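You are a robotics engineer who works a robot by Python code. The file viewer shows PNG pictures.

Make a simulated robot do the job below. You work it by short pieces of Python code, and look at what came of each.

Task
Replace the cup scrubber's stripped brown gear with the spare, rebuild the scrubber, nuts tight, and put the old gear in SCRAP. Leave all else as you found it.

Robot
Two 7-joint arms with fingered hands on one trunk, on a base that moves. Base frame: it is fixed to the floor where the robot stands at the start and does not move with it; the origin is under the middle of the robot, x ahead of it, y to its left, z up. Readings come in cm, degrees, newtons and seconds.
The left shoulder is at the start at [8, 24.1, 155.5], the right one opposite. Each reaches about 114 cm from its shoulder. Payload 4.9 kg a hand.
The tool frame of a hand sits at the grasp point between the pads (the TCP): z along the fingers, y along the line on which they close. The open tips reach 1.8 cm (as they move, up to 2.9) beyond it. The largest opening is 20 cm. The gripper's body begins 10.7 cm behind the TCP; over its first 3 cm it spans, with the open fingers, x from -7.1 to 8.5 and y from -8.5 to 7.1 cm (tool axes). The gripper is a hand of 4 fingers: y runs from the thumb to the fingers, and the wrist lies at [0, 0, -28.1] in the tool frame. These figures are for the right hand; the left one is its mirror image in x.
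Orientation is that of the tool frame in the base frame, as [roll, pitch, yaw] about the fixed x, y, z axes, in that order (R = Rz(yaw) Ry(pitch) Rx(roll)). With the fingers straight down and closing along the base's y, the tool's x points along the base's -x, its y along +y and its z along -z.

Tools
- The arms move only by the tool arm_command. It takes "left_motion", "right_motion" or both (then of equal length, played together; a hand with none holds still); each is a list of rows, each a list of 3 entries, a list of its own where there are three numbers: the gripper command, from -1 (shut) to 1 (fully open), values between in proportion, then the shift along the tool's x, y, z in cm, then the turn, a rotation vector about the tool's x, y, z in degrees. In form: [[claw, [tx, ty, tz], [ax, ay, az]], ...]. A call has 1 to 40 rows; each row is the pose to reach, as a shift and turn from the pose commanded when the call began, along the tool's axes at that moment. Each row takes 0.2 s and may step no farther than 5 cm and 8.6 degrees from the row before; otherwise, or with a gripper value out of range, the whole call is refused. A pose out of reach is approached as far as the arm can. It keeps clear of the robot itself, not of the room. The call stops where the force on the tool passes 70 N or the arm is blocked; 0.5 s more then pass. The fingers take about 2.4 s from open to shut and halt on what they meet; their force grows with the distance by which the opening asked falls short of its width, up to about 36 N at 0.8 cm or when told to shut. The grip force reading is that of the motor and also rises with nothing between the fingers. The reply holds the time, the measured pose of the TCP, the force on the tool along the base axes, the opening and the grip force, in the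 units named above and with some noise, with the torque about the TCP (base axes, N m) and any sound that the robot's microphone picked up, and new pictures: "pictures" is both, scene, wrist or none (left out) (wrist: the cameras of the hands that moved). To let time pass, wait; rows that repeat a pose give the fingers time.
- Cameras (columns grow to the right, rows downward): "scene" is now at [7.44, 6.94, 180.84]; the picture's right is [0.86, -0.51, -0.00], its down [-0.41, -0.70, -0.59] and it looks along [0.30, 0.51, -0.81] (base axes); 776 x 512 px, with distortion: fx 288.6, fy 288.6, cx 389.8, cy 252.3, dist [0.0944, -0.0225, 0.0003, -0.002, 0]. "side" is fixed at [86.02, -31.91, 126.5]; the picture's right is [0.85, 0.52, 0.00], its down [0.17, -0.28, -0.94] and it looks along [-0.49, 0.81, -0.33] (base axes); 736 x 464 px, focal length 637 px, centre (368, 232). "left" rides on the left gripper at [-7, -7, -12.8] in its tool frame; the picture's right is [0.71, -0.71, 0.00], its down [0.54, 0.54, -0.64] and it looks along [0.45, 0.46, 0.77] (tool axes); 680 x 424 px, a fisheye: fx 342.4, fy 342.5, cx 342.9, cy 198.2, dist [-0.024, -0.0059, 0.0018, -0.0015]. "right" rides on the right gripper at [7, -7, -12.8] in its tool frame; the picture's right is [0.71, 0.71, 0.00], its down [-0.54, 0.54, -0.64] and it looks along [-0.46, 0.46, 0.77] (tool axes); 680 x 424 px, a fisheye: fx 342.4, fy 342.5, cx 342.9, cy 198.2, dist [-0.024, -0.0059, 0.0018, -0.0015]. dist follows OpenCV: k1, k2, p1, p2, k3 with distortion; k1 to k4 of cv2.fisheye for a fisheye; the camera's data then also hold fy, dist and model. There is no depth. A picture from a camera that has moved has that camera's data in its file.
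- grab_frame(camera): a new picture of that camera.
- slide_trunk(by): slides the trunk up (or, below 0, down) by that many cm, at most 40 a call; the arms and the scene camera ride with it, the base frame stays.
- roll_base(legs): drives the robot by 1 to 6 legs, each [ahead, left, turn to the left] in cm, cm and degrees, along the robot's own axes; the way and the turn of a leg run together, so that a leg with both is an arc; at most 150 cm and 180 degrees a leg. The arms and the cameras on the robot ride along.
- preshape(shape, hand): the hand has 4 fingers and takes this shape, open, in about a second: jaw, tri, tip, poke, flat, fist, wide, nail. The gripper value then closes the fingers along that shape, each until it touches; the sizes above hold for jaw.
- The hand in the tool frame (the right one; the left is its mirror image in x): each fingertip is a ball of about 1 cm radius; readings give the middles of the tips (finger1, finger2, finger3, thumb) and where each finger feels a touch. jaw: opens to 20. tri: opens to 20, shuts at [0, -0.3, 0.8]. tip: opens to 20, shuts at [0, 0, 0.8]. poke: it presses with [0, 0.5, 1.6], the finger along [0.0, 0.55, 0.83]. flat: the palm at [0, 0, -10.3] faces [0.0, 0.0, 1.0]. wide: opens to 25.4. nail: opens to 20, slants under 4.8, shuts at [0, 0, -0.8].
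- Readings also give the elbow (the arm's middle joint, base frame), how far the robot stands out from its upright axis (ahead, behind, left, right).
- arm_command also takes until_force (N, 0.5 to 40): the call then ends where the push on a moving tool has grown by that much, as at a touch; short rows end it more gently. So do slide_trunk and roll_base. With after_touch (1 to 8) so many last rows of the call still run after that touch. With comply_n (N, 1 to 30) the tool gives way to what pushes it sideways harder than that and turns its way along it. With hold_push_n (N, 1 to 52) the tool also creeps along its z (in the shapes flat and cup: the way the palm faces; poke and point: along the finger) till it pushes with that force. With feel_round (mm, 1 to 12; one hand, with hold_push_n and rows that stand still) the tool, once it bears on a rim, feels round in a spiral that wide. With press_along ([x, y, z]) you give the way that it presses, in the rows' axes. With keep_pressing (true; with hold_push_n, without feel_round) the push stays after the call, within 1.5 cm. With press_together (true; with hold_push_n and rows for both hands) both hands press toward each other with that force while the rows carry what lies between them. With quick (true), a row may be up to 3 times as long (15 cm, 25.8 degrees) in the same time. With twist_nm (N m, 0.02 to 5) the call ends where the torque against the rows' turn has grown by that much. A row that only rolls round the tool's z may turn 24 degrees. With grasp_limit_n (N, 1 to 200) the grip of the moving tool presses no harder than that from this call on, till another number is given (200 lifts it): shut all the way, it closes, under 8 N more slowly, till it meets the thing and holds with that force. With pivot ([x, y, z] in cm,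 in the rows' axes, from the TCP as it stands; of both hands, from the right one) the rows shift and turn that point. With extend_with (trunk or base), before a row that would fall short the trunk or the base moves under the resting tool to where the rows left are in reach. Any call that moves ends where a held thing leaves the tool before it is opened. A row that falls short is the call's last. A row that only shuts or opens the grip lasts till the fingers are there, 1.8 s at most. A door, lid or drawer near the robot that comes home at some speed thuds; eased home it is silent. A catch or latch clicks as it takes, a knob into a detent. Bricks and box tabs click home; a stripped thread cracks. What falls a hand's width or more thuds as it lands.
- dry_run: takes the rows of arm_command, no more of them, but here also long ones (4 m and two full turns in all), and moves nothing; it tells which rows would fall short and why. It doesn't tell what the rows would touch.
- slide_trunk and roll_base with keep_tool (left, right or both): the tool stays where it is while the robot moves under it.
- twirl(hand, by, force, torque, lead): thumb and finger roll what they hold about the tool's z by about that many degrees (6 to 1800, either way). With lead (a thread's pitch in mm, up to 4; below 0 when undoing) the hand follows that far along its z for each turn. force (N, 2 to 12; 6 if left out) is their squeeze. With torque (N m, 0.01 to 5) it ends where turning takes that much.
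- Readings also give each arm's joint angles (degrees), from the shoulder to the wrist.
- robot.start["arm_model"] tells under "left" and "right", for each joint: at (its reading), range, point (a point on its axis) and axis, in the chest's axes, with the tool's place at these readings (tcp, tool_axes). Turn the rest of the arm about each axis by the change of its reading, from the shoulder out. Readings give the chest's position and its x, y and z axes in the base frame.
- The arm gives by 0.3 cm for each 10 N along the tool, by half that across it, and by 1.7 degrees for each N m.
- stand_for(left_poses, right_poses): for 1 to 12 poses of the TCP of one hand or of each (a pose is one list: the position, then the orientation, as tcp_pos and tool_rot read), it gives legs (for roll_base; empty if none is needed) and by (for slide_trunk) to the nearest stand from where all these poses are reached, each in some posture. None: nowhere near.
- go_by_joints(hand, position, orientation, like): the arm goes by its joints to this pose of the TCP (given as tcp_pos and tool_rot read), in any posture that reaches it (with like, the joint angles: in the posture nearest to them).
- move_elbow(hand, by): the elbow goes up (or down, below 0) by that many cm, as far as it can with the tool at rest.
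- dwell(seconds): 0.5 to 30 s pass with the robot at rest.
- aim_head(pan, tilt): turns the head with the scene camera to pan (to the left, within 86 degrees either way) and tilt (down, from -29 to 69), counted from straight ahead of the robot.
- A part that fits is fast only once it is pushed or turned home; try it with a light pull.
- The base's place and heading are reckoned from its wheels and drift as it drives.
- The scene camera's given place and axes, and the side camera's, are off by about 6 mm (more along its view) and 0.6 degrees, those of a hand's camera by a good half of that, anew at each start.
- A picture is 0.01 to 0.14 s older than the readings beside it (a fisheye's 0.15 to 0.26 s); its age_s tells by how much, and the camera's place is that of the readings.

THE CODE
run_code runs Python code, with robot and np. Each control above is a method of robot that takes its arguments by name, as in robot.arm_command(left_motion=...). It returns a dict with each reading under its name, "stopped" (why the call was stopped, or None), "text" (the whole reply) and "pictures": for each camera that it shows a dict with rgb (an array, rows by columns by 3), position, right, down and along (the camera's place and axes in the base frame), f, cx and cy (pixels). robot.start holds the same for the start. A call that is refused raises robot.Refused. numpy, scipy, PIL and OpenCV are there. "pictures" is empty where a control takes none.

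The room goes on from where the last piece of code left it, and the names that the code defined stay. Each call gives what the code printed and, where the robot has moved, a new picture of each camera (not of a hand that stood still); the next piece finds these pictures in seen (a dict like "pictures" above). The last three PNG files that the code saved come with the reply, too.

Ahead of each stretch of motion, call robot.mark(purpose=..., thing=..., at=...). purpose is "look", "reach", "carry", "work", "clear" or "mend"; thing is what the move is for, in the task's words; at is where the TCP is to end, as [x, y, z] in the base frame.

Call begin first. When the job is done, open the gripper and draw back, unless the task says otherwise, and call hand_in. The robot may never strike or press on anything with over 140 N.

Request:
begin()

```text
The code runs in /workdir/runs/start0.
time: 0.0
left_tcp_pos: [47.65, 65.9, 99.06]
left_tool_rot: [-180.0, -0.1, 179.9]
left_contact_force: [0.1, -0.3, -0.7]
left_ft_torque: [0.0, -0.04, 0.03]
left_width: 19.98
left_grasp_force: 0.1
left_shape: jaw
left_fingertips: [[-11.0, -0.01, 0.85], [0.01, 10.96, 0.83], [11.0, 0.03, 0.84], [-0.04, -10.99, 0.81]]
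left_joint angles: [38.6, 18.3, 10.2, 95.8, -3.4, -113.7, 40.3]
left_elbow: [21.26, 36.0, 114.49]
right_tcp_pos: [49.58, 2.0, 96.88]
right_tool_rot: [-180.0, -0.1, -180.0]
right_contact_force: [-0.2, -0.9, -0.2]
right_ft_torque: [0.02, 0.01, 0.01]
right_width: 19.99
right_grasp_force: 0.1
right_shape: jaw
right_fingertips: [[10.84, -0.06, 0.8], [0.0, 10.8, 0.82], [-10.83, 0.03, 0.73], [0.0, -10.92, 0.78]]
right_joint angles: [-22.0, 7.1, -11.0, 107.6, 1.5, -114.5, -56.4]
right_elbow: [16.84, -19.71, 111.69]
trunk travel left (down, up): [-57.3, 26.7]
robot x, y, heading: [-0.25, -0.13, -0.2]
stands out: [61.7, 30.0, 78.1, 34.0]
chest position: [0.44, 0.28, 155.37]
chest axes: [[1.0, 0.0, -0.003], [0.0, 1.0, -0.0019], [0.003, 0.0019, 1.0]]
head pan, tilt: [59.4, 53.9]
at 0 s; pictures: scene, right, left, side
```

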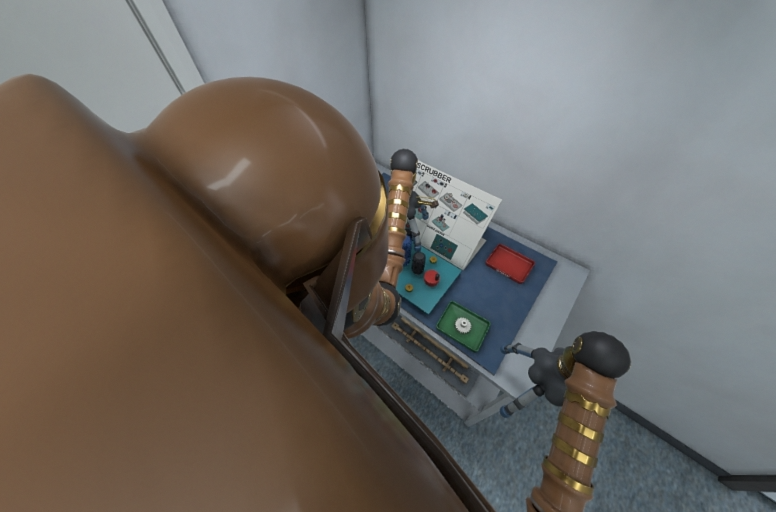

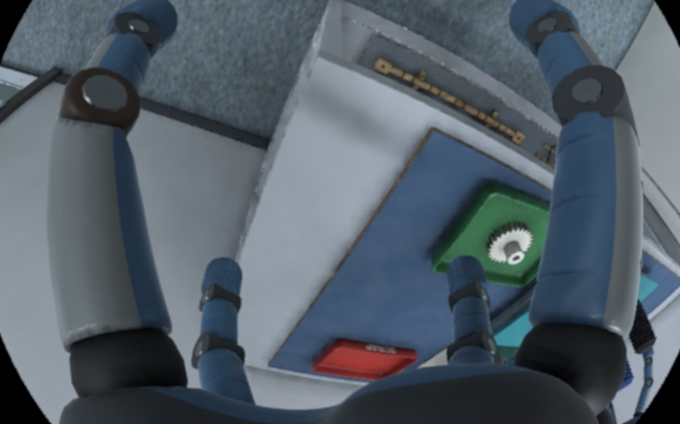

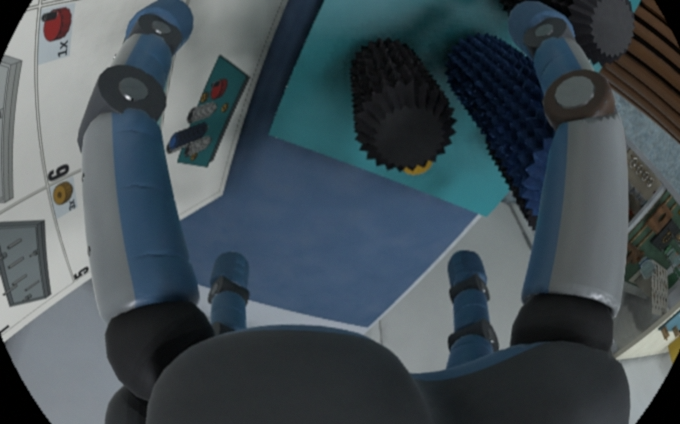

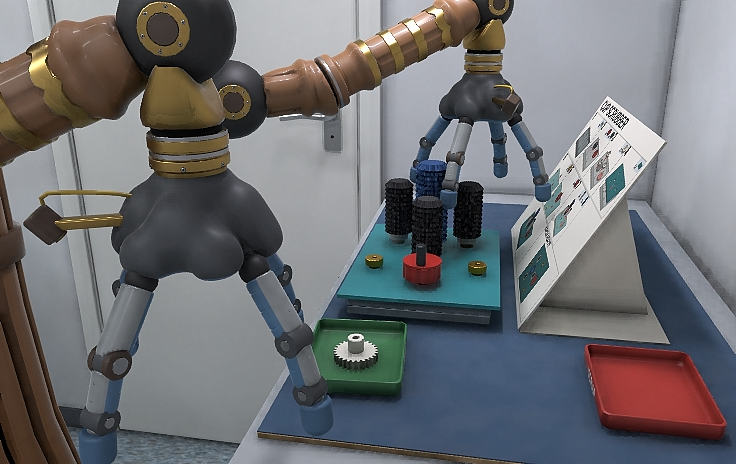

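```python
import os, json
from PIL import Image
import cv2
print(os.listdir('.'))
print(robot.start.keys())
for k,v in robot.start['pictures'].items():
    print(k, {kk:(vv if kk!='rgb' else vv.shape) for kk,vv in v.items()})
print(robot.start['arm_model'])
def crop(p, box, s, name):
    im=Image.fromarray(p['rgb']).crop(box)
    im=im.resize((int(im.width*s),int(im.height*s)),Image.LANCZOS)
    im.save(name)
P=robot.start['pictures']
crop(P['scene'],(380,140,560,380),5,'a.png')
crop(P['side'],(300,80,736,464),3,'b.png')
```

```text
['now.json', '.link', '.new', '.mark', '.shown', 'printed.txt', 'pics']
dict_keys(['stopped', 'text', 'time', 'left_tcp_pos', 'left_tool_rot', 'left_contact_force', 'left_ft_torque', 'left_width', 'left_grasp_force', 'left_shape', 'left_fingertips', 'left_joint angles', 'left_elbow', 'right_tcp_pos', 'right_tool_rot', 'right_contact_force', 'right_ft_torque', 'right_width', 'right_grasp_force', 'right_shape', 'right_fingertips', 'right_joint angles', 'right_elbow', 'trunk travel left (down, up)', 'robot x, y, heading', 'stands out', 'chest position', 'chest axes', 'head pan, tilt', 'pictures', 'arm_model'])
scene {'position': array([  7.44,   6.94, 180.84]), 'right': array([ 0.8607, -0.5091, -0.0016]), 'down': array([-0.4131, -0.6967, -0.5865]), 'along': array([ 0.2974,  0.5054, -0.81  ]), 'f': 288.6, 'cx': 389.8, 'cy': 252.3, 'fy': 288.6, 'dist': array([ 0.0944, -0.0225,  0.0003, -0.002 ,  0.    ]), 'model': 'radial', 'age_s': 0.044, 'rgb': (512, 776, 3)}
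right {'position': array([ 42.68,  -4.84, 109.73]), 'right': array([-7.067e-01,  7.075e-01, -6.000e-04]), 'down': array([0.5416, 0.5414, 0.6431]), 'along': array([ 0.4553,  0.4542, -0.7658]), 'f': 342.4, 'cx': 342.9, 'cy': 198.2, 'fy': 342.5, 'dist': array([-0.024 , -0.0059,  0.0018, -0.0015]), 'model': 'fisheye', 'age_s': 0.223, 'rgb': (424, 680, 3)}
left {'position': array([ 54.78,  58.92, 111.74]), 'right': array([-0.7076, -0.7066,  0.0013]), 'down': array([-0.5402,  0.5422,  0.6436]), 'along': array([-0.4555,  0.4547, -0.7654]), 'f': 342.4, 'cx': 342.9, 'cy': 198.2, 'fy': 342.5, 'dist': array([-0.024 , -0.0059,  0.0018, -0.0015]), 'model': 'fisheye', 'age_s': 0.239, 'rgb': (424, 680, 3)}
side {'position': array([ 86.02, -31.91, 126.5 ]), 'right': array([0.8544, 0.5196, 0.    ]), 'down': array([ 0.1714, -0.2818, -0.944 ]), 'along': array([-0.4906,  0.8066, -0.3298]), 'f': 637.4, 'cx': 368.0, 'cy': 232.0, 'age_s': 0.102, 'rgb': (464, 736, 3)}
{'left': {'at': [38.64, 18.32, 10.17, 95.81, -3.42, -113.71, 40.31], 'range': [[-107.0, 107.0], [-66.0, 124.0], [-147.0, 147.0], [2.0, 147.0], [-164.0, 164.0], [-115.0, 115.0], [-172.0, 172.0]], 'point': [[7.5, 23.77, 11.11], [7.54, 23.8, 0.08], [10.87, 26.45, -12.64], [21.2, 35.64, -41.03], [30.28, 45.97, -39.42], [46.86, 65.53, -28.0], [46.89, 65.55, -35.0]], 'axis': [[-0.003, -0.0019, 1.0], [0.6245, -0.781, 0.0004], [-0.2484, -0.1981, 0.9482], [0.7454, -0.6642, 0.0564], [-0.5903, -0.697, -0.407], [0.7625, -0.647, 0.0019], [-0.0049, -0.0028, 1.0]], 'slides': [False, False, False, False, False, False, False], 'tcp': [46.99, 65.61, -56.07], 'tool_axes': [[-1.0, 0.0, -0.0049], [0.0, 1.0, 0.0028], [0.0049, 0.0028, -1.0]]}, 'right': {'at': [-22.03, 7.11, -11.0, 107.65, 1.47, -114.49, -56.43], 'range': [[-107.0, 107.0], [-66.0, 124.0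], [-147.0, 147.0], [2.0, 147.0], [-164.0, 164.0], [-115.0, 115.0], [-172.0, 172.0]], 'point': [[7.5, -24.41, 11.02], [7.54, -24.39, -0.01], [9.12, -23.74, -13.32], [16.24, -19.99, -43.85], [27.74, -12.49, -42.06], [48.96, 1.6, -30.27], [49.0, 1.62, -37.27]], 'axis': [[0.003, 0.0019, -1.0], [0.3751, -0.927, -0.0007], [0.1177, 0.0483, -0.9919], [0.5437, -0.8389, 0.0236], [0.7562, 0.5019, 0.4199], [0.5529, -0.8333, 0.0004], [0.005, 0.0029, -1.0]], 'slides': [False, False, False, False, False, False, False], 'tcp': [49.1, 1.68, -58.34], 'tool_axes': [[-1.0, 0.0, -0.005], [0.0, 1.0, 0.0029], [0.005, 0.0029, -1.0]]}}
at 0 s; pictures: a.png, b.png
```

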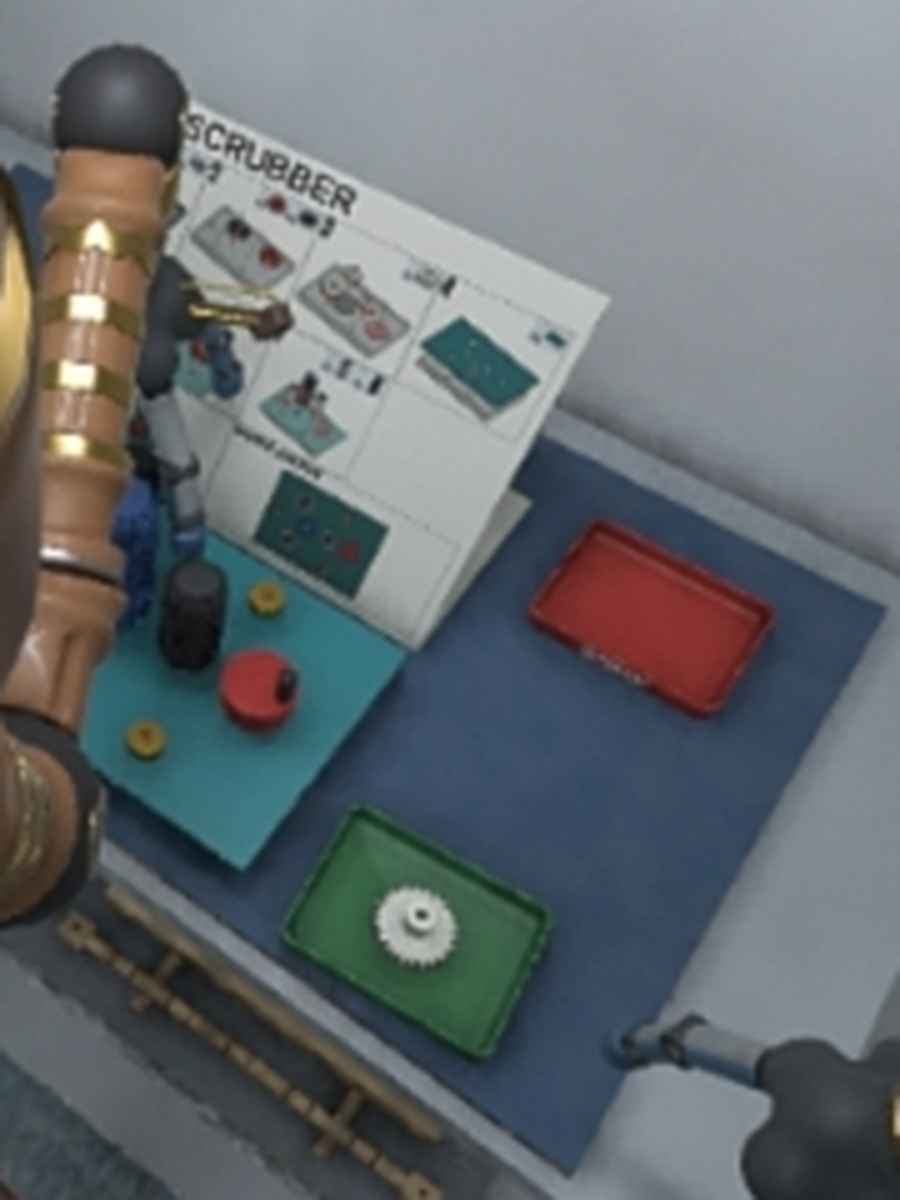

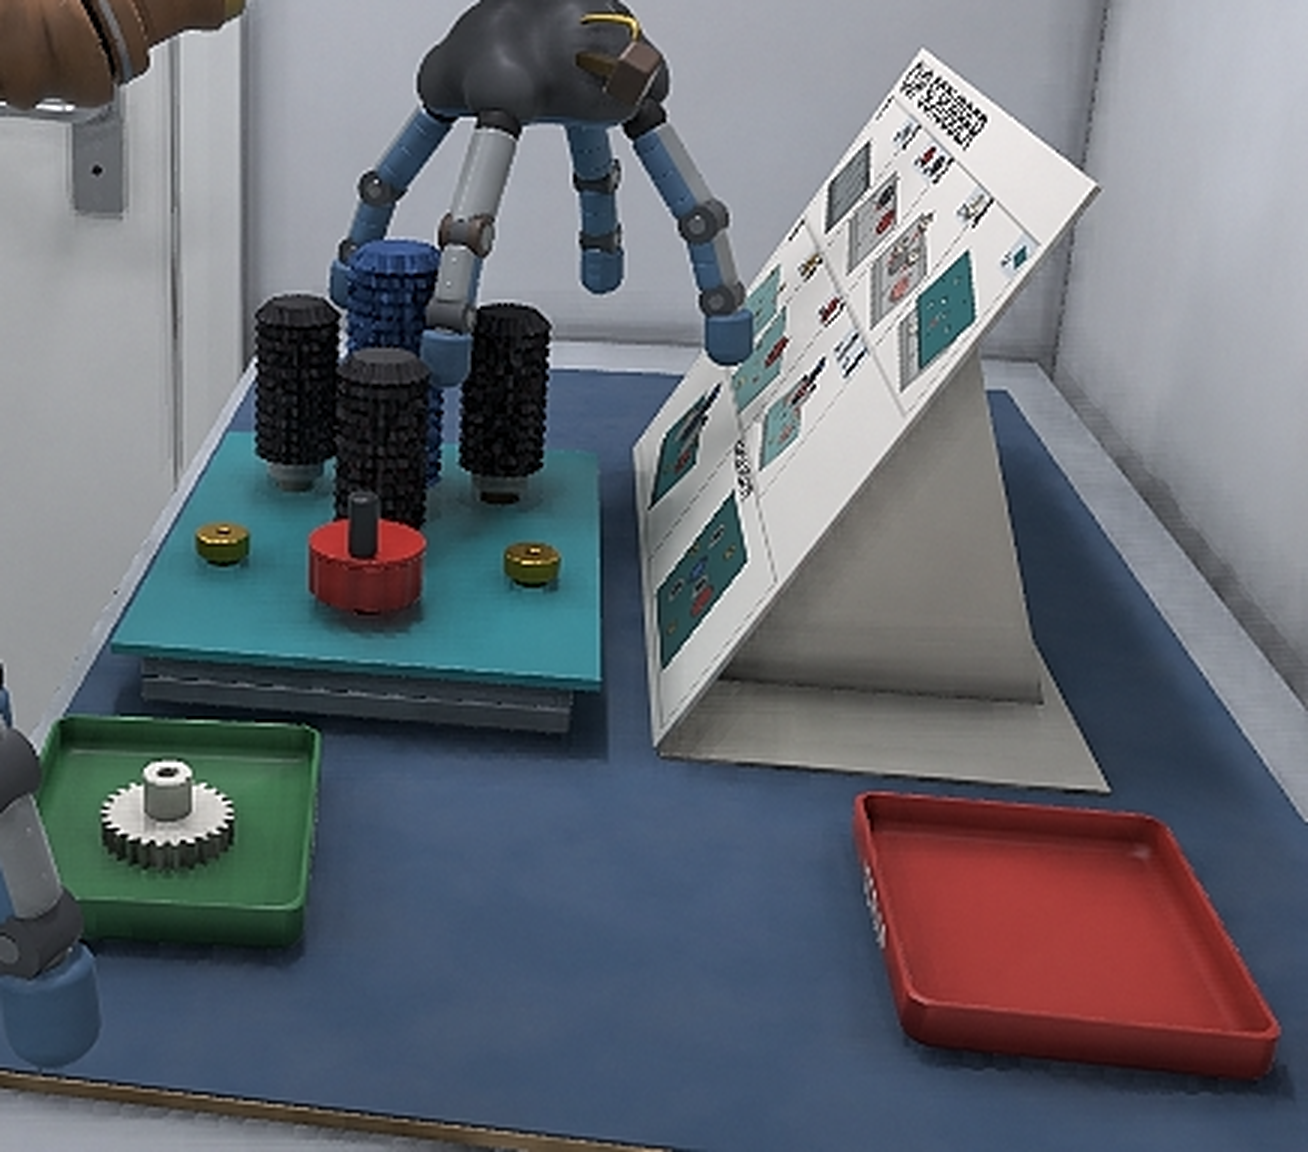

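```python
from scipy.spatial.transform import Rotation as Rot
def ray(p,u,v):
    m=p.get('model')
    K=np.array([[p['f'],0,p['cx']],[0,p.get('fy',p['f']),p['cy']],[0,0,1.]])
    pt=np.array([[[u,v]]],float)
    if m=='fisheye':
        x,y=cv2.fisheye.undistortPoints(pt,K,np.array(p['dist'],float).reshape(4,1))[0,0]
    elif m=='radial':
        x,y=cv2.undistortPoints(pt,K,np.array(p['dist'],float))[0,0]
    else:
        x,y=(u-p['cx'])/p['f'],(v-p['cy'])/p['f']
    d=x*np.array(p['right'])+y*np.array(p['down'])+np.array(p['along'])
    return np.array(p['position'],float),d/np.linalg.norm(d)
def proj(p,X):
    X=np.atleast_2d(np.array(X,float))-np.array(p['position'])
    C=np.stack([X@np.array(p['right']),X@np.array(p['down']),X@np.array(p['along'])],1)
    m=p.get('model')
    if m=='fisheye':
        r=np.hypot(C[:,0],C[:,1]); th=np.arctan2(r,C[:,2]); k=p['dist']
        td=th*(1+k[0]*th**2+k[1]*th**4+k[2]*th**6+k[3]*th**8)
        s=td/np.maximum(r,1e-9)
        return np.stack([p['f']*C[:,0]*s+p['cx'],p['fy']*C[:,1]*s+p['cy']],1)
    x=C[:,0]/C[:,2]; y=C[:,1]/C[:,2]
    if m=='radial':
        k1,k2,p1,p2,k3=p['dist']; r2=x*x+y*y
        rad=1+k1*r2+k2*r2**2+k3*r2**3
        x,y=x*rad+2*p1*x*y+p2*(r2+2*x*x), y*rad+p1*(r2+2*y*y)+2*p2*x*y
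    return np.stack([p['f']*x+p['cx'],p.get('fy',p['f'])*y+p['cy']],1)
def onz(p,u,v,z):
    o,d=ray(p,u,v); return o+d*(z-o[2])/d[2]
def tri(*obs):
    A=np.zeros((3,3));b=np.zeros(3);R=[]
    for p,u,v in obs:
        o,d=ray(p,u,v);M=np.eye(3)-np.outer(d,d);A+=M;b+=M@o;R.append((o,M))
    X=np.linalg.solve(A,b)
    return np.round(X,2),[round(float(np.linalg.norm(M@(X-o))),2) for o,M in R]
sc=lambda x,y:(P['scene'],380+x/5-0.4,140+y/5-0.4)
sd=lambda x,y:(P['side'],300+x/3-0.33,80+y/3-0.33)
for n,a,b in [('spare top',(421,915),(168,772)),('nutA',(146,736),(222,532)),('nutB',(267,596),(532,553)),('crank handle',(288,671),(363,497)),('brush1 top',(196,582),(383,362)),
 ('cover c1',(243,868),(113,648)),('cover c2',(405,652),(600,680)),('card tr',(610,298),(1100,186)),('card br',(417,648),(655,750)),
 ('red1',(530,612),(856,797)),('red2',(600,522),(1160,816)),('red3',(775,612),(1278,1030)),('red4',(708,714),(910,1002)),
 ('green1',(360,806),(320,725)),('green2',(552,915),(303,905))]:
    print(n,*tri(sc(*a),sd(*b)))
crop(P['left'],(0,0,680,424),2.2,'a.png')
crop(P['right'],(0,0,680,424),2.2,'b.png')
```

```text
spare top [48.11 27.3  88.1 ] [0.11, 0.11]
nutA [38.9  47.06 90.21] [0.11, 0.11]
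nutB [53.58 52.7  90.11] [0.23, 0.23]
crank handle [48.46 44.18 94.97] [0.01, 0.01]
brush1 top [45.48 51.63 99.13] [0.23, 0.23]
cover c1 [39.67 35.9  88.3 ] [0.04, 0.04]
cover c2 [60.43 44.14 88.32] [0.25, 0.25]
card tr [ 77.1   50.3  111.41] [0.38, 0.38]
card br [63.08 45.08 85.19] [0.07, 0.07]
red1 [72.26 42.92 86.38] [0.27, 0.27]
red2 [83.2  46.87 86.63] [0.53, 0.53]
red3 [88.34 33.5  86.58] [0.44, 0.44]
red4 [77.35 29.48 86.21] [0.27, 0.27]
green1 [50.31 36.21 86.82] [0.3, 0.3]
green2 [56.5  23.34 86.6 ] [0.25, 0.25]
at 0 s; pictures: a.png, b.png
```

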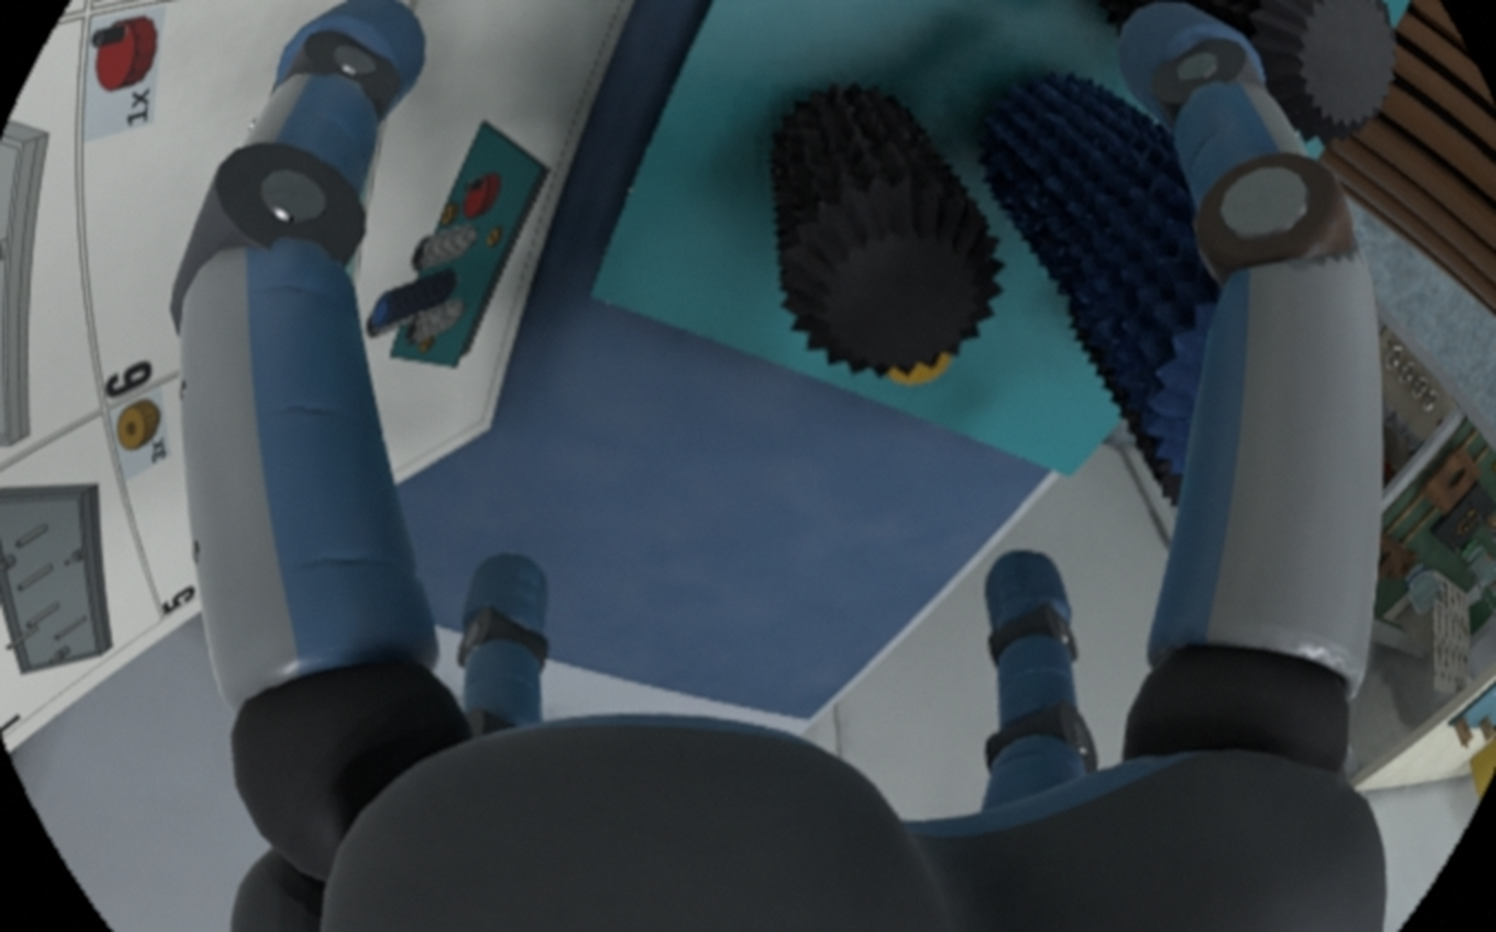

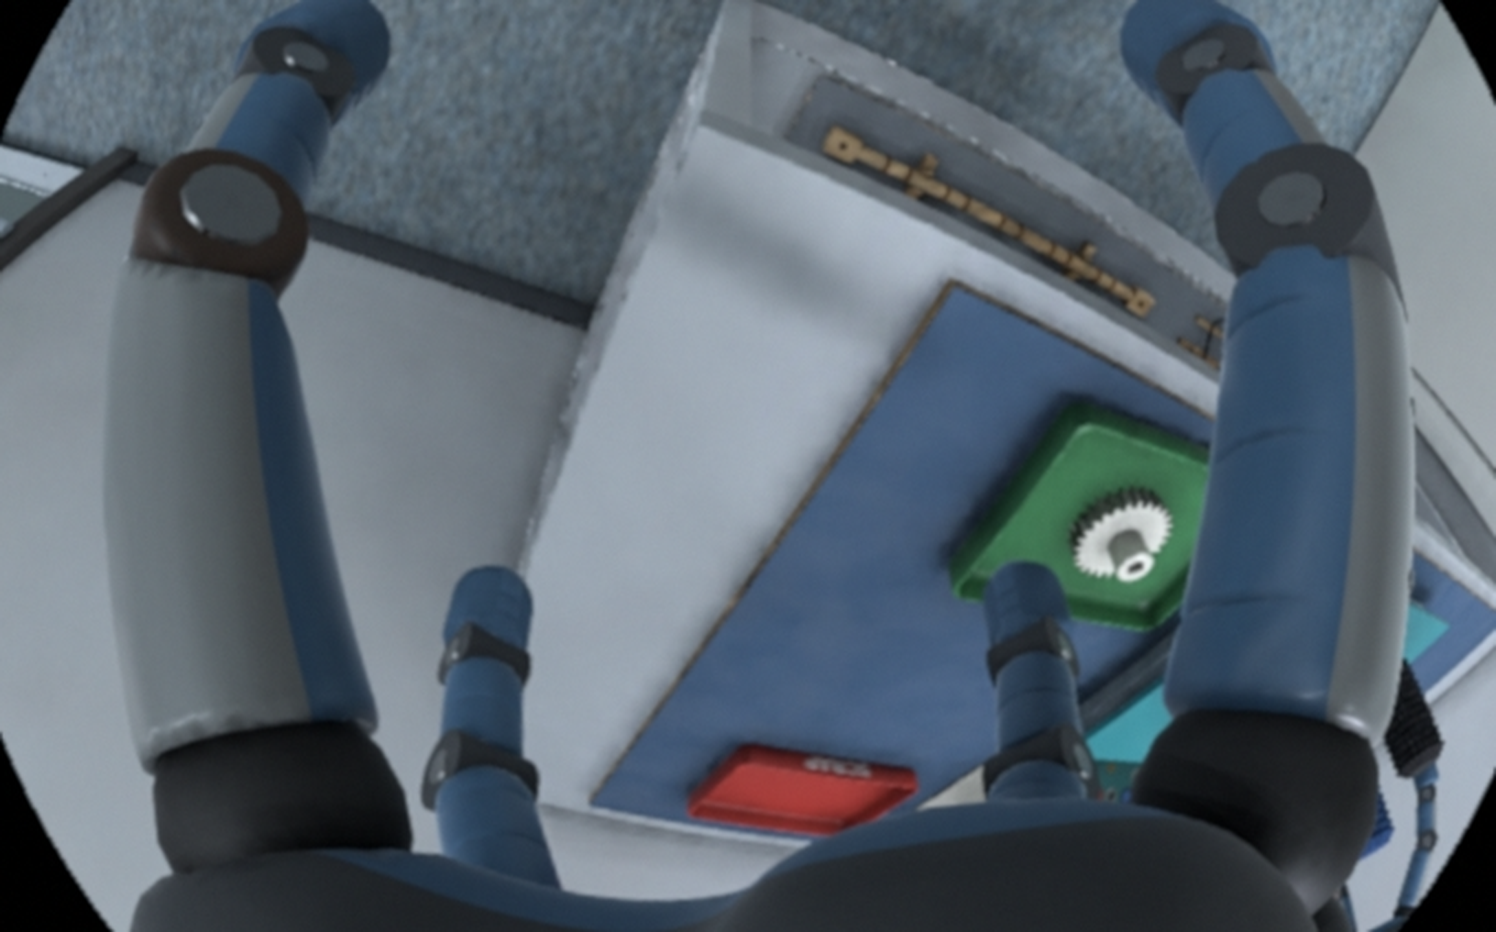

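```python
a=np.radians(21.3); E1=np.array([np.cos(a),np.sin(a),0]); E2=np.array([-np.sin(a),np.cos(a),0]); EZ=np.array([0,0,1.])
def B(X): X=np.array(X,float); return np.round([X@E1,X@E2,X[2]],2)
print('mat fr', B(tri(sc(570,1176),(P['right'],952/2.2,284/2.2))[0]))
print('mat br', B(tri(sc(886,606),(P['right'],592/2.2,802/2.2))[0]))
for n,(u,v) in dict(matFL=(385,204),matBL=(634,210),benchFL=(385,195),benchBL=(647,201),matFR=(258,432)).items():
    print(n,B(onz(P['side'],u,v,85)))
print('matFL left cam',B(onz(P['left'],808/2.2,718/2.2,85)))
for n,(u,v) in dict(benchBR=(590,268),benchFR=(516,396),mid=(400,310)).items():
    print(n,B(onz(P['scene'],u,v,84.5)))
for (u,v) in [(620,405),(720,475),(470,425)]:
    print('floor',B(onz(P['scene'],u,v,0)))
o1,d1=ray(P['scene'],368,60);o2,d2=ray(P['side'],668,100)
t=np.linalg.solve(np.array([d1[:2],-d2[:2]]).T,(o2-o1)[:2]);print('corner',B(o1+d1*t[0]))
for n,(u,v) in dict(c3=(594/2.2,296/2.2),c4=(1072/2.2,474/2.2)).items(): print(n,B(onz(P['left'],u,v,88.3)))
for n,(u,v) in dict(c1=(113,648),c2=(600,680),c3=(598,452),c4=(228,432)).items(): print(n,B(onz(*sd(u,v),88.3)))
print('brushB',*[B(x) if i==0 else x for i,x in enumerate(tri(sd(512,312),(P['left'],900/2.2,292/2.2)))])
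print('brushC',B(onz(*sd(297,303),99.2)), B(onz(P['left'],1345/2.2,55/2.2,99.2)))
for n,X in dict(spare=[48.11,27.3,88.1],nutA=[38.9,47.06,90.21],nutB=[53.58,52.7,90.11],handle=[48.46,44.18,94.97],b1=[45.48,51.63,99.13],cardtr=[77.1,50.3,111.41],cardbr=[63.08,45.08,85.19],r1=[72.26,42.92,86.38],r3=[88.34,33.5,86.58],g1=[50.31,36.21,86.82],g2=[56.5,23.34,86.6],L=[47.65,65.9,99.06],R=[49.58,2,96.88]).items(): print(n,B(X))
print('card tl',B(onz(*sd(922,48),111.4)),'bl',B(onz(*sd(635,445),85.2)))
```

```text
mat fr [47.5  -7.33 83.93]
mat br [101.45  -7.61  84.76]
matFL [48.35 75.56 85.  ]
matBL [102.75  80.53  85.  ]
benchFL [47.25 82.87 85.  ]
benchBL [107.17  88.36  85.  ]
matFR [47.6  -8.09 85.  ]
matFL left cam [48.95 78.74 85.  ]
benchBR [105.71 -18.12  84.5 ]
benchFR [ 46.02 -14.84  84.5 ]
mid [46.39 28.26 84.5 ]
floor [108.99 -74.86   0.  ]
floor [ 106.57 -116.94    0.  ]
floor [ 50.01 -17.95   0.  ]
corner [109.77  93.65 128.37]
c3 [72.45 49.31 88.3 ]
c4 [50.32 49.31 88.3 ]
c1 [50.02 19.09 88.3 ]
c2 [72.55 19.59 88.3 ]
c3 [73.01 51.79 88.3 ]
c4 [50.14 51.66 88.3 ]
brushB [ 67.46  39.88 100.  ] [0.03, 0.03]
brushC [55.5  42.75 99.2 ] [61.31 30.69 99.2 ]
spare [54.74  7.96 88.1 ]
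nutA [53.34 29.71 90.21]
nutB [69.06 29.64 90.11]
handle [61.2  23.56 94.97]
b1 [61.13 31.58 99.13]
cardtr [ 90.1   18.86 111.41]
cardbr [75.15 19.09 85.19]
r1 [82.91 13.74 86.38]
r3 [94.47 -0.88 86.58]
g1 [60.03 15.46 86.82]
g2 [61.12  1.22 86.6 ]
L [68.33 44.09 99.06]
R [ 46.92 -16.15  96.88]
card tl [ 91.33  64.69 111.4 ] bl [75.82 62.82 85.2 ]
at 0 s; pictures: none, as the robot has not moved
```

```python
def W(b): return b[0]*E1+b[1]*E2+b[2]*EZ
def show(r,keys=None):
    for k,v in r.items():
        if k in('text','pictures','arm_model'): continue
        if keys is None or any(s in k for s in keys): print(k,v)
robot.mark(purpose="reach",thing="cup scrubber",at=[47.65,65.9,111])
r=robot.slide_trunk(by=12)
show(r,['stopped','tcp','force','trunk'])
tgt=W([4,28,0]); print(tgt)
```

```text
stopped None
left_tcp_pos [47.6, 66.16, 110.94]
left_contact_force [0.6, 0.1, 0.7]
left_grasp_force 0.0
right_tcp_pos [49.64, 2.04, 108.84]
right_contact_force [0.4, 0.3, 0.2]
right_grasp_force 0.1
trunk travel left (down, up) [-69.3, 14.7]
[-6.44426954 27.54035929  0.        ]
at 2 s; pictures: scene, right, left, side
```

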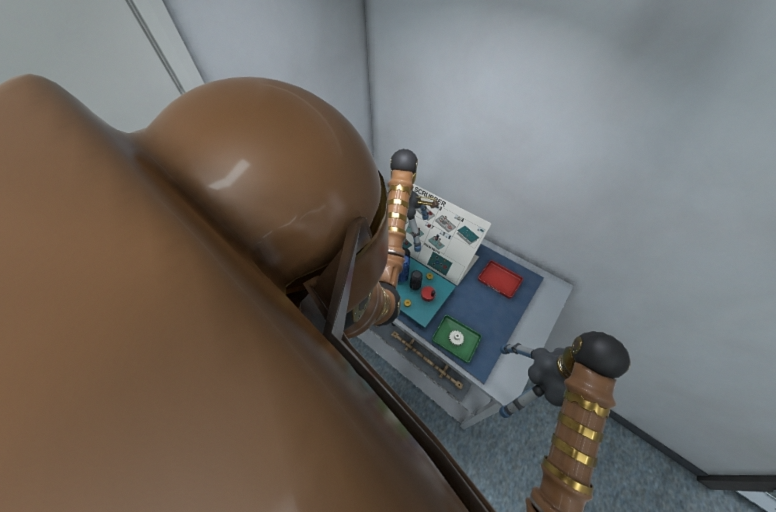

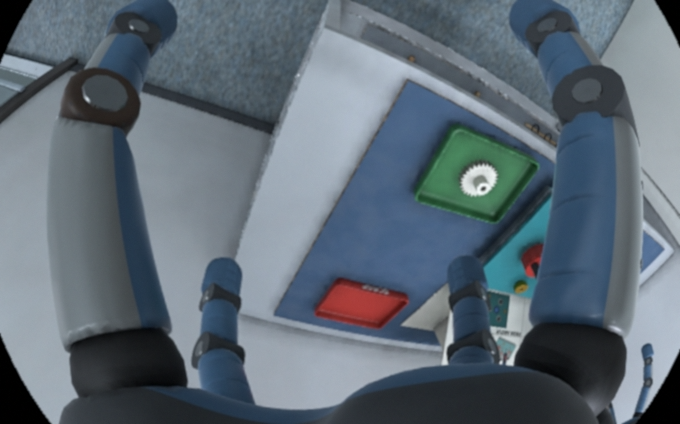

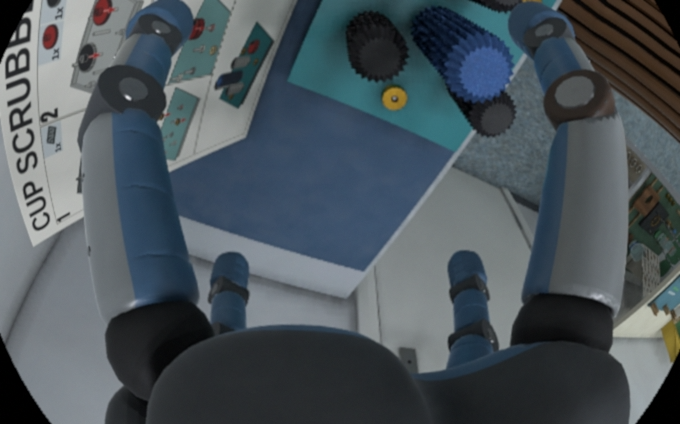

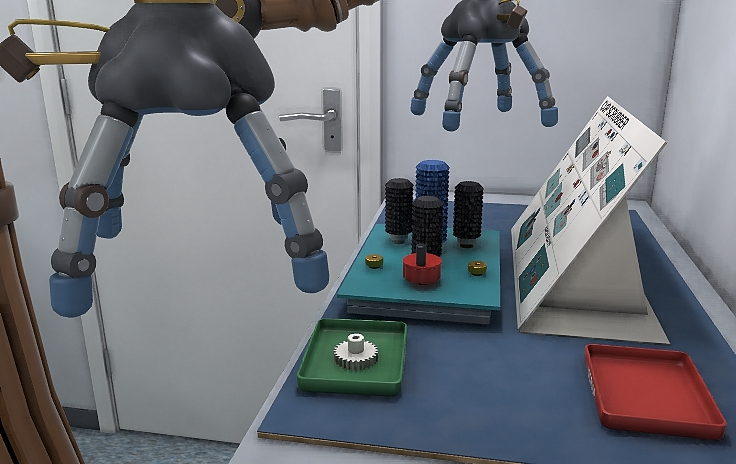

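```python
H=[dict(P),dict(seen)]
robot.mark(purpose="reach",thing="cup scrubber",at=[47.6,66.1,111])
r=robot.roll_base(legs=[[-0.9,28.5,21.5]],keep_tool="both")
show(r)
r=robot.aim_head(pan=3,tilt=58)
show(r,['head'])
```

```text
stopped None
time 3.7
left_tcp_pos [47.59, 65.87, 110.94]
left_tool_rot [179.9, -0.1, 179.9]
left_contact_force [-0.1, 1.1, 0.1]
left_ft_torque [0.01, -0.01, -0.01]
left_width 19.98
left_grasp_force 0.1
left_shape jaw
left_fingertips [[-11.0, -0.01, 0.85], [0.01, 10.96, 0.83], [11.0, 0.03, 0.84], [-0.04, -10.99, 0.81]]
left_joint angles [32.0, 15.4, 7.7, 99.8, -2.2, -114.9, 46.2]
left_elbow [18.86, 38.59, 125.5]
right_tcp_pos [49.78, 2.09, 108.94]
right_tool_rot [180.0, -0.1, -179.9]
right_contact_force [0.2, -0.5, -0.6]
right_ft_torque [0.02, -0.02, 0.0]
right_width 19.99
right_grasp_force 0.1
right_shape jaw
right_fingertips [[10.84, -0.06, 0.8], [0.0, 10.8, 0.82], [-10.83, 0.03, 0.73], [0.0, -10.92, 0.78]]
right_joint angles [-17.2, 2.6, -6.9, 112.8, 0.4, -115.2, -62.2]
right_elbow [14.57, -16.36, 123.15]
trunk travel left (down, up) [-69.3, 14.7]
robot x, y, heading [-0.77, 5.03, 3.3]
stands out [63.6, 30.0, 70.4, 33.7]
chest position [0.24, 4.87, 167.52]
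chest axes [[0.9981, 0.0615, -0.003], [-0.0615, 0.9981, -0.0011], [0.003, 0.0013, 1.0]]
head pan, tilt [59.4, 53.9]
cut short leg 1
robot x, y, heading [-0.77, 5.03, 3.3]
head pan, tilt [3.0, 58.0]
at 5 s; pictures: scene, side
```

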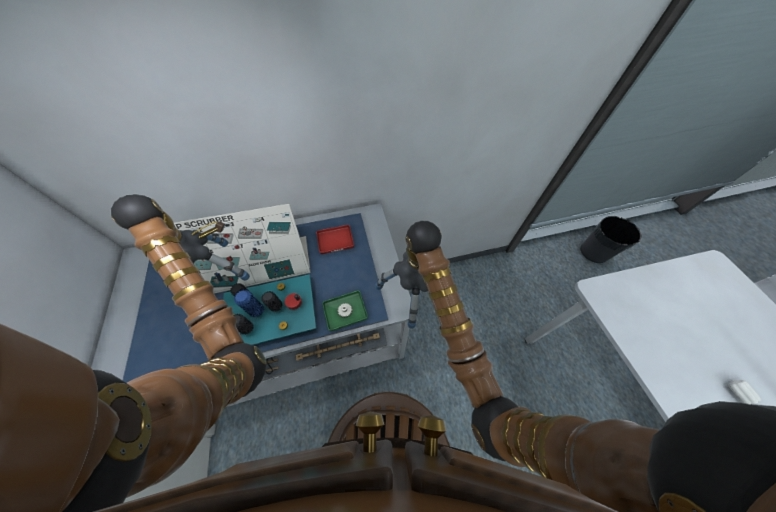

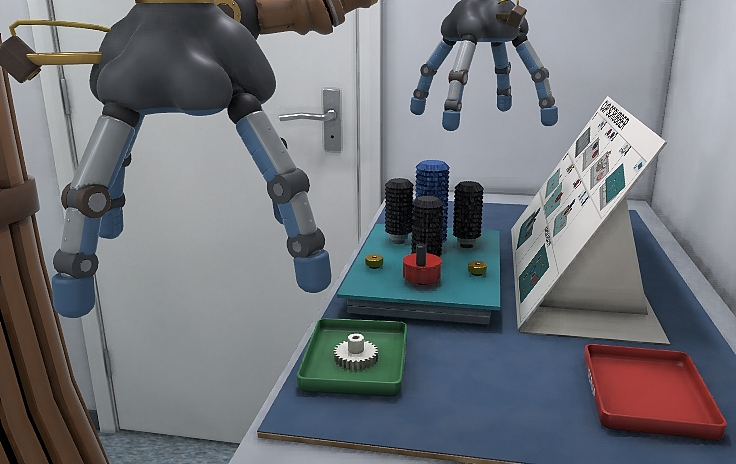

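```python
from scipy.optimize import least_squares
AM=robot.start['arm_model']
def fk(h,q,cp,cR):
    m=AM[h]; R=np.eye(3); t=np.zeros(3); pts=[]
    for i in range(7):
        p=np.array(m['point'][i]); ax=np.array(m['axis'][i]); ax=ax/np.linalg.norm(ax)
        pts.append(cp+cR@(R@p+t))
        Ri=Rot.from_rotvec(ax*np.radians(q[i]-m['at'][i])).as_matrix()
        t=R@(p-Ri@p)+t; R=R@Ri
    return cp+cR@(R@np.array(m['tcp'])+t), cR@R@np.array(m['tool_axes']).T, np.array(pts)
def RM(rpy): return Rot.from_euler('xyz',rpy,degrees=True).as_matrix()
def down(yaw): return RM([180,0,yaw])
def ik(h,pos,R,q0,cp,cR,w=0.002):
    rg=np.array(AM[h]['range']); q0=np.clip(q0,rg[:,0]+.1,rg[:,1]-.1)
    def f(q):
        p,Rr,_=fk(h,q,cp,cR)
        return np.r_[p-pos,Rot.from_matrix(R.T@Rr).as_rotvec()*40,w*(q-q0)]
    s=least_squares(f,q0,bounds=(rg[:,0],rg[:,1]))
    return s.x,np.linalg.norm(s.fun[:6])
rr=robot.grab_frame(camera='scene'); print(rr.keys())
cp=np.array([0.24,4.87,167.52]); cR=np.array([[0.9981,0.0615,-0.003],[-0.0615,0.9981,-0.0011],[0.003,0.0013,1.0]]).T
qL=[32.0,15.4,7.7,99.8,-2.2,-114.9,46.2]; qR=[-17.2,2.6,-6.9,112.8,0.4,-115.2,-62.2]
print(fk('left',qL,cp,cR)[0],fk('right',qR,cp,cR)[0])
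cRb=Rot.from_euler('z',21.3,degrees=True).as_matrix()
for e1,cz in [(4,167.5),(4,175),(0,170),(8,175)]:
    cpb=W([e1+0.9,28,cz]); print('---',e1,cz)
    for h,q0,b in [('left',qL,[61,38,115]),('left',qL,[55,42,105]),('left',qL,[55,68,99]),('left',qL,[68,68,99]),('left',qL,[61,47,89]),('right',qR,[61,25,100]),('right',qR,[69,30,89]),('right',qR,[67,41,87]),('right',qR,[55,8,87]),('right',qR,[75,8,87]),('right',qR,[87,6,88]),('right',qR,[47,-16,109])]:
        q,e=ik(h,W(b),down(201.3),q0,cpb,cRb)
        print(h,b,np.round(q),round(e,2),B(fk(h,q,cpb,cRb)[2][3]))
```

```text
dict_keys(['stopped', 'text', 'taken', 'pictures'])
[ 47.23687022  65.84674565 111.21777513] [ 49.45756441   1.91006926 108.92737421]
--- 4 167.5
left [61, 38, 115] [  42.   28.  -74.  110.   31. -115.  134.] 0.0 [ 31.76  63.77 128.85]
left [55, 42, 105] [   7.   -1.  -19.  111.   -0. -110.  103.] 0.0 [ 15.79  50.87 122.81]
left [55, 68, 99] [  23.   -0.   -2.  101.    0. -102.   69.] 0.0 [ 16.42  53.34 122.87]
left [68, 68, 99] [ 15.  16.   1.  81.  -0. -98.  73.] 0.0 [ 28.24  56.22 125.77]
left [61, 47, 89] [  5.   5. -12.  82.   1. -87.  97.] 0.0 [ 20.27  51.73 123.36]
right [61, 25, 100] [ -17.   10.   -7.   91.    1. -101.  -65.] 0.0 [ 23.5    7.69 124.15]
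right [69, 30, 89] [-21.  25.  -7.  55.   3. -79. -63.] 0.0 [ 33.37  12.21 128.7 ]
right [67, 41, 87] [-32.  34.  -7.  36.   4. -70. -54.] 0.0 [ 36.57  19.2  132.97]
right [55, 8, 87] [ -9.  -3.   3.  88.   0. -85. -84.] 0.0 [ 14.43   3.76 122.62]
right [75, 8, 87] [ -2.  27.  -4.  49.   2. -76. -85.] 0.0 [ 36.2    4.77 129.4 ]
right [87, 6, 88] [ -2.  49.   2.  11.  -2. -58. -88.] 3.66 [ 49.18   4.79 141.69]
right [47, -16, 109] [ -42.  -11.   64.  120.   11. -115. -107.] 0.01 [  9.79  -3.87 123.29]
--- 4 175
left [61, 38, 115] [  -4.    9.  -14.  104.    2. -112.  108.] 0.0 [ 23.09  50.23 131.48]
left [55, 42, 105] [   8.   -3.  -20.  102.   -1. -100.  102.] 0.0 [ 14.54  50.71 130.23]
left [55, 68, 99] [ 23.  -0.  -2.  91.   0. -91.  69.] 0.0 [ 16.34  53.31 130.37]
left [68, 68, 99] [ 15.  17.   2.  70.  -0. -87.  73.] 0.0 [ 28.71  56.31 133.46]
left [61, 47, 89] [  3.   7. -10.  68.   1. -76.  97.] 0.0 [ 22.29  51.62 131.26]
right [61, 25, 100] [-18.  10.  -7.  81.   1. -91. -65.] 0.0 [ 23.46   7.7  131.65]
right [69, 30, 89] [-23.  32.  -6.  31.   4. -63. -64.] 0.0 [ 37.61  14.73 139.5 ]
right [67, 41, 87] [-34.  42.  -5.  11.   4. -52. -55.] 2.54 [ 39.74  22.31 144.62]
right [55, 8, 87] [ -8.  -0.   2.  74.  -0. -74. -84.] 0.0 [ 16.6    4.1  130.27]
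right [75, 8, 87] [ -3.  41.  -4.  11.   3. -52. -85.] 0.3 [ 44.72   5.87 143.85]
right [87, 6, 88] [ -2.  45.   5.  11.  -4. -52. -89.] 7.66 [ 47.19   4.72 146.56]
right [47, -16, 109] [   3.   -8.   24.  112.    3. -105. -116.] 0.0 [ 10.32   2.1  130.15]
--- 0 170
left [61, 38, 115] [  24.   20.  -48.  102.   17. -115.  120.] 0.01 [ 26.47  56.36 129.2 ]
left [55, 42, 105] [   3.    3.  -16.  103.    1. -106.  103.] 0.0 [ 15.21  51.12 125.69]
left [55, 68, 99] [ 20.   5.  -1.  93.   0. -97.  71.] 0.0 [ 15.8   54.46 125.86]
left [68, 68, 99] [ 13.  21.   3.  70.  -1. -92.  74.] 0.0 [ 28.19  56.72 130.05]
left [61, 47, 89] [  1.  11.  -8.  71.   2. -82.  97.] 0.0 [ 20.96  51.51 126.95]
right [61, 25, 100] [-17.  14.  -7.  82.   2. -96. -66.] 0.0 [ 22.92   8.53 127.76]
right [69, 30, 89] [-21.  35.  -6.  34.   4. -69. -65.] 0.0 [ 35.28  14.6  135.7 ]
right [67, 41, 87] [-32.  46.  -3.  11.   2. -56. -57.] 1.9 [ 38.02  22.49 141.96]
right [55, 8, 87] [ -7.   3.   2.  78.  -0. -81. -85.] 0.0 [ 15.03   4.34 125.57]
right [75, 8, 87] [ -3.  44.  -5.  14.   4. -58. -86.] 0.03 [ 42.31   5.76 140.57]
right [87, 6, 88] [ -2.  49.   3.  11.  -3. -55. -89.] 7.79 [ 45.03   4.72 143.97]
right [47, -16, 109] [   8.   -1.   19.  113.    0. -112. -117.] 0.0 [ 11.51   1.92 125.22]
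--- 8 175
left [61, 38, 115] [  -0.    4.  -18.  109.    1. -113.  109.] 0.0 [ 23.44  50.58 130.74]
left [55, 42, 105] [  12.   -8.  -24.  107.   -3. -100.  100.] 0.0 [ 14.33  49.69 130.27]
left [55, 68, 99] [ 25.  -5.  -2.  96.  -0. -91.  67.] 0.0 [ 16.9   51.87 130.17]
left [68, 68, 99] [ 17.  11.   0.  77.  -0. -89.  73.] 0.0 [ 28.71  55.63 132.05]
left [61, 47, 89] [  7.   2. -14.  75.   1. -77.  97.] 0.0 [ 22.02  51.56 130.52]
right [61, 25, 100] [-18.   5.  -8.  87.   1. -92. -64.] 0.0 [ 23.86   6.71 130.81]
right [69, 30, 89] [-23.  24.  -7.  45.   3. -69. -62.] 0.0 [ 36.3   12.56 135.71]
right [67, 41, 87] [-36.  41.  -5.  11.   4. -52. -53.] 0.41 [ 42.51  22.88 143.91]
right [55, 8, 87] [-10.  -5.   3.  80.   0. -75. -83.] 0.0 [ 16.59   3.45 130.08]
right [75, 8, 87] [ -2.  26.  -4.  39.   2. -65. -85.] 0.0 [ 39.65   4.91 136.56]
right [87, 6, 88] [ -2.  44.   4.  11.  -4. -52. -89.] 4.93 [ 50.57   4.76 145.82]
right [47, -16, 109] [  -1.  -13.   28.  116.    6. -105. -115.] 0.0 [ 10.02   1.65 130.58]
at 5 s; pictures: none, as the robot has not moved
```

```python
robot.mark(purpose="reach",thing="cup scrubber",at=[47.6,65.9,111])
r=robot.slide_trunk(by=7.5,keep_tool="both")
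show(r,['stopped','tcp','joint','trunk','cut'])
r=robot.roll_base(legs=[[3.2,23.9,18.0]],keep_tool="both")
show(r)
```

```text
stopped None
left_tcp_pos [47.66, 66.06, 110.86]
left_joint angles [31.7, 13.1, 8.1, 92.3, -1.9, -105.1, 46.4]
right_tcp_pos [49.82, 2.15, 108.81]
right_joint angles [-21.5, 0.3, -2.5, 104.9, 0.0, -105.0, -62.5]
trunk travel left (down, up) [-76.8, 7.2]
stopped None
time 12.7
left_tcp_pos [48.18, 65.53, 111.04]
left_tool_rot [179.9, -0.1, 179.2]
left_contact_force [-0.1, 0.4, -0.8]
left_ft_torque [-0.01, -0.01, 0.02]
left_width 19.98
left_grasp_force 0.2
left_shape jaw
left_fingertips [[-11.0, -0.01, 0.85], [0.01, 10.96, 0.83], [11.0, 0.03, 0.84], [-0.04, -10.99, 0.81]]
left_joint angles [0.6, 9.7, -10.3, 96.5, 1.7, -106.0, 78.5]
left_elbow [7.47, 57.73, 131.78]
right_tcp_pos [49.35, 1.71, 108.74]
right_tool_rot [179.9, -0.1, 179.5]
right_contact_force [0.2, -0.6, 1.0]
right_ft_torque [0.06, 0.0, -0.01]
right_width 19.99
right_grasp_force 0.1
right_shape jaw
right_fingertips [[10.84, -0.06, 0.8], [0.0, 10.8, 0.82], [-10.83, 0.03, 0.73], [0.0, -10.92, 0.78]]
right_joint angles [4.3, -12.7, 23.8, 116.2, 5.5, -104.3, -95.0]
right_elbow [8.17, 5.99, 130.62]
trunk travel left (down, up) [-76.9, 7.1]
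robot x, y, heading [-2.37, 29.21, 20.9]
stands out [71.7, 30.0, 31.9, 55.5]
chest position [-1.79, 29.07, 175.18]
chest axes [[0.9355, 0.3532, -0.0026], [-0.3532, 0.9355, 0.0007], [0.0027, 0.0003, 1.0]]
head pan, tilt [3.0, 58.0]
at 13 s; pictures: scene, right, left, side
```

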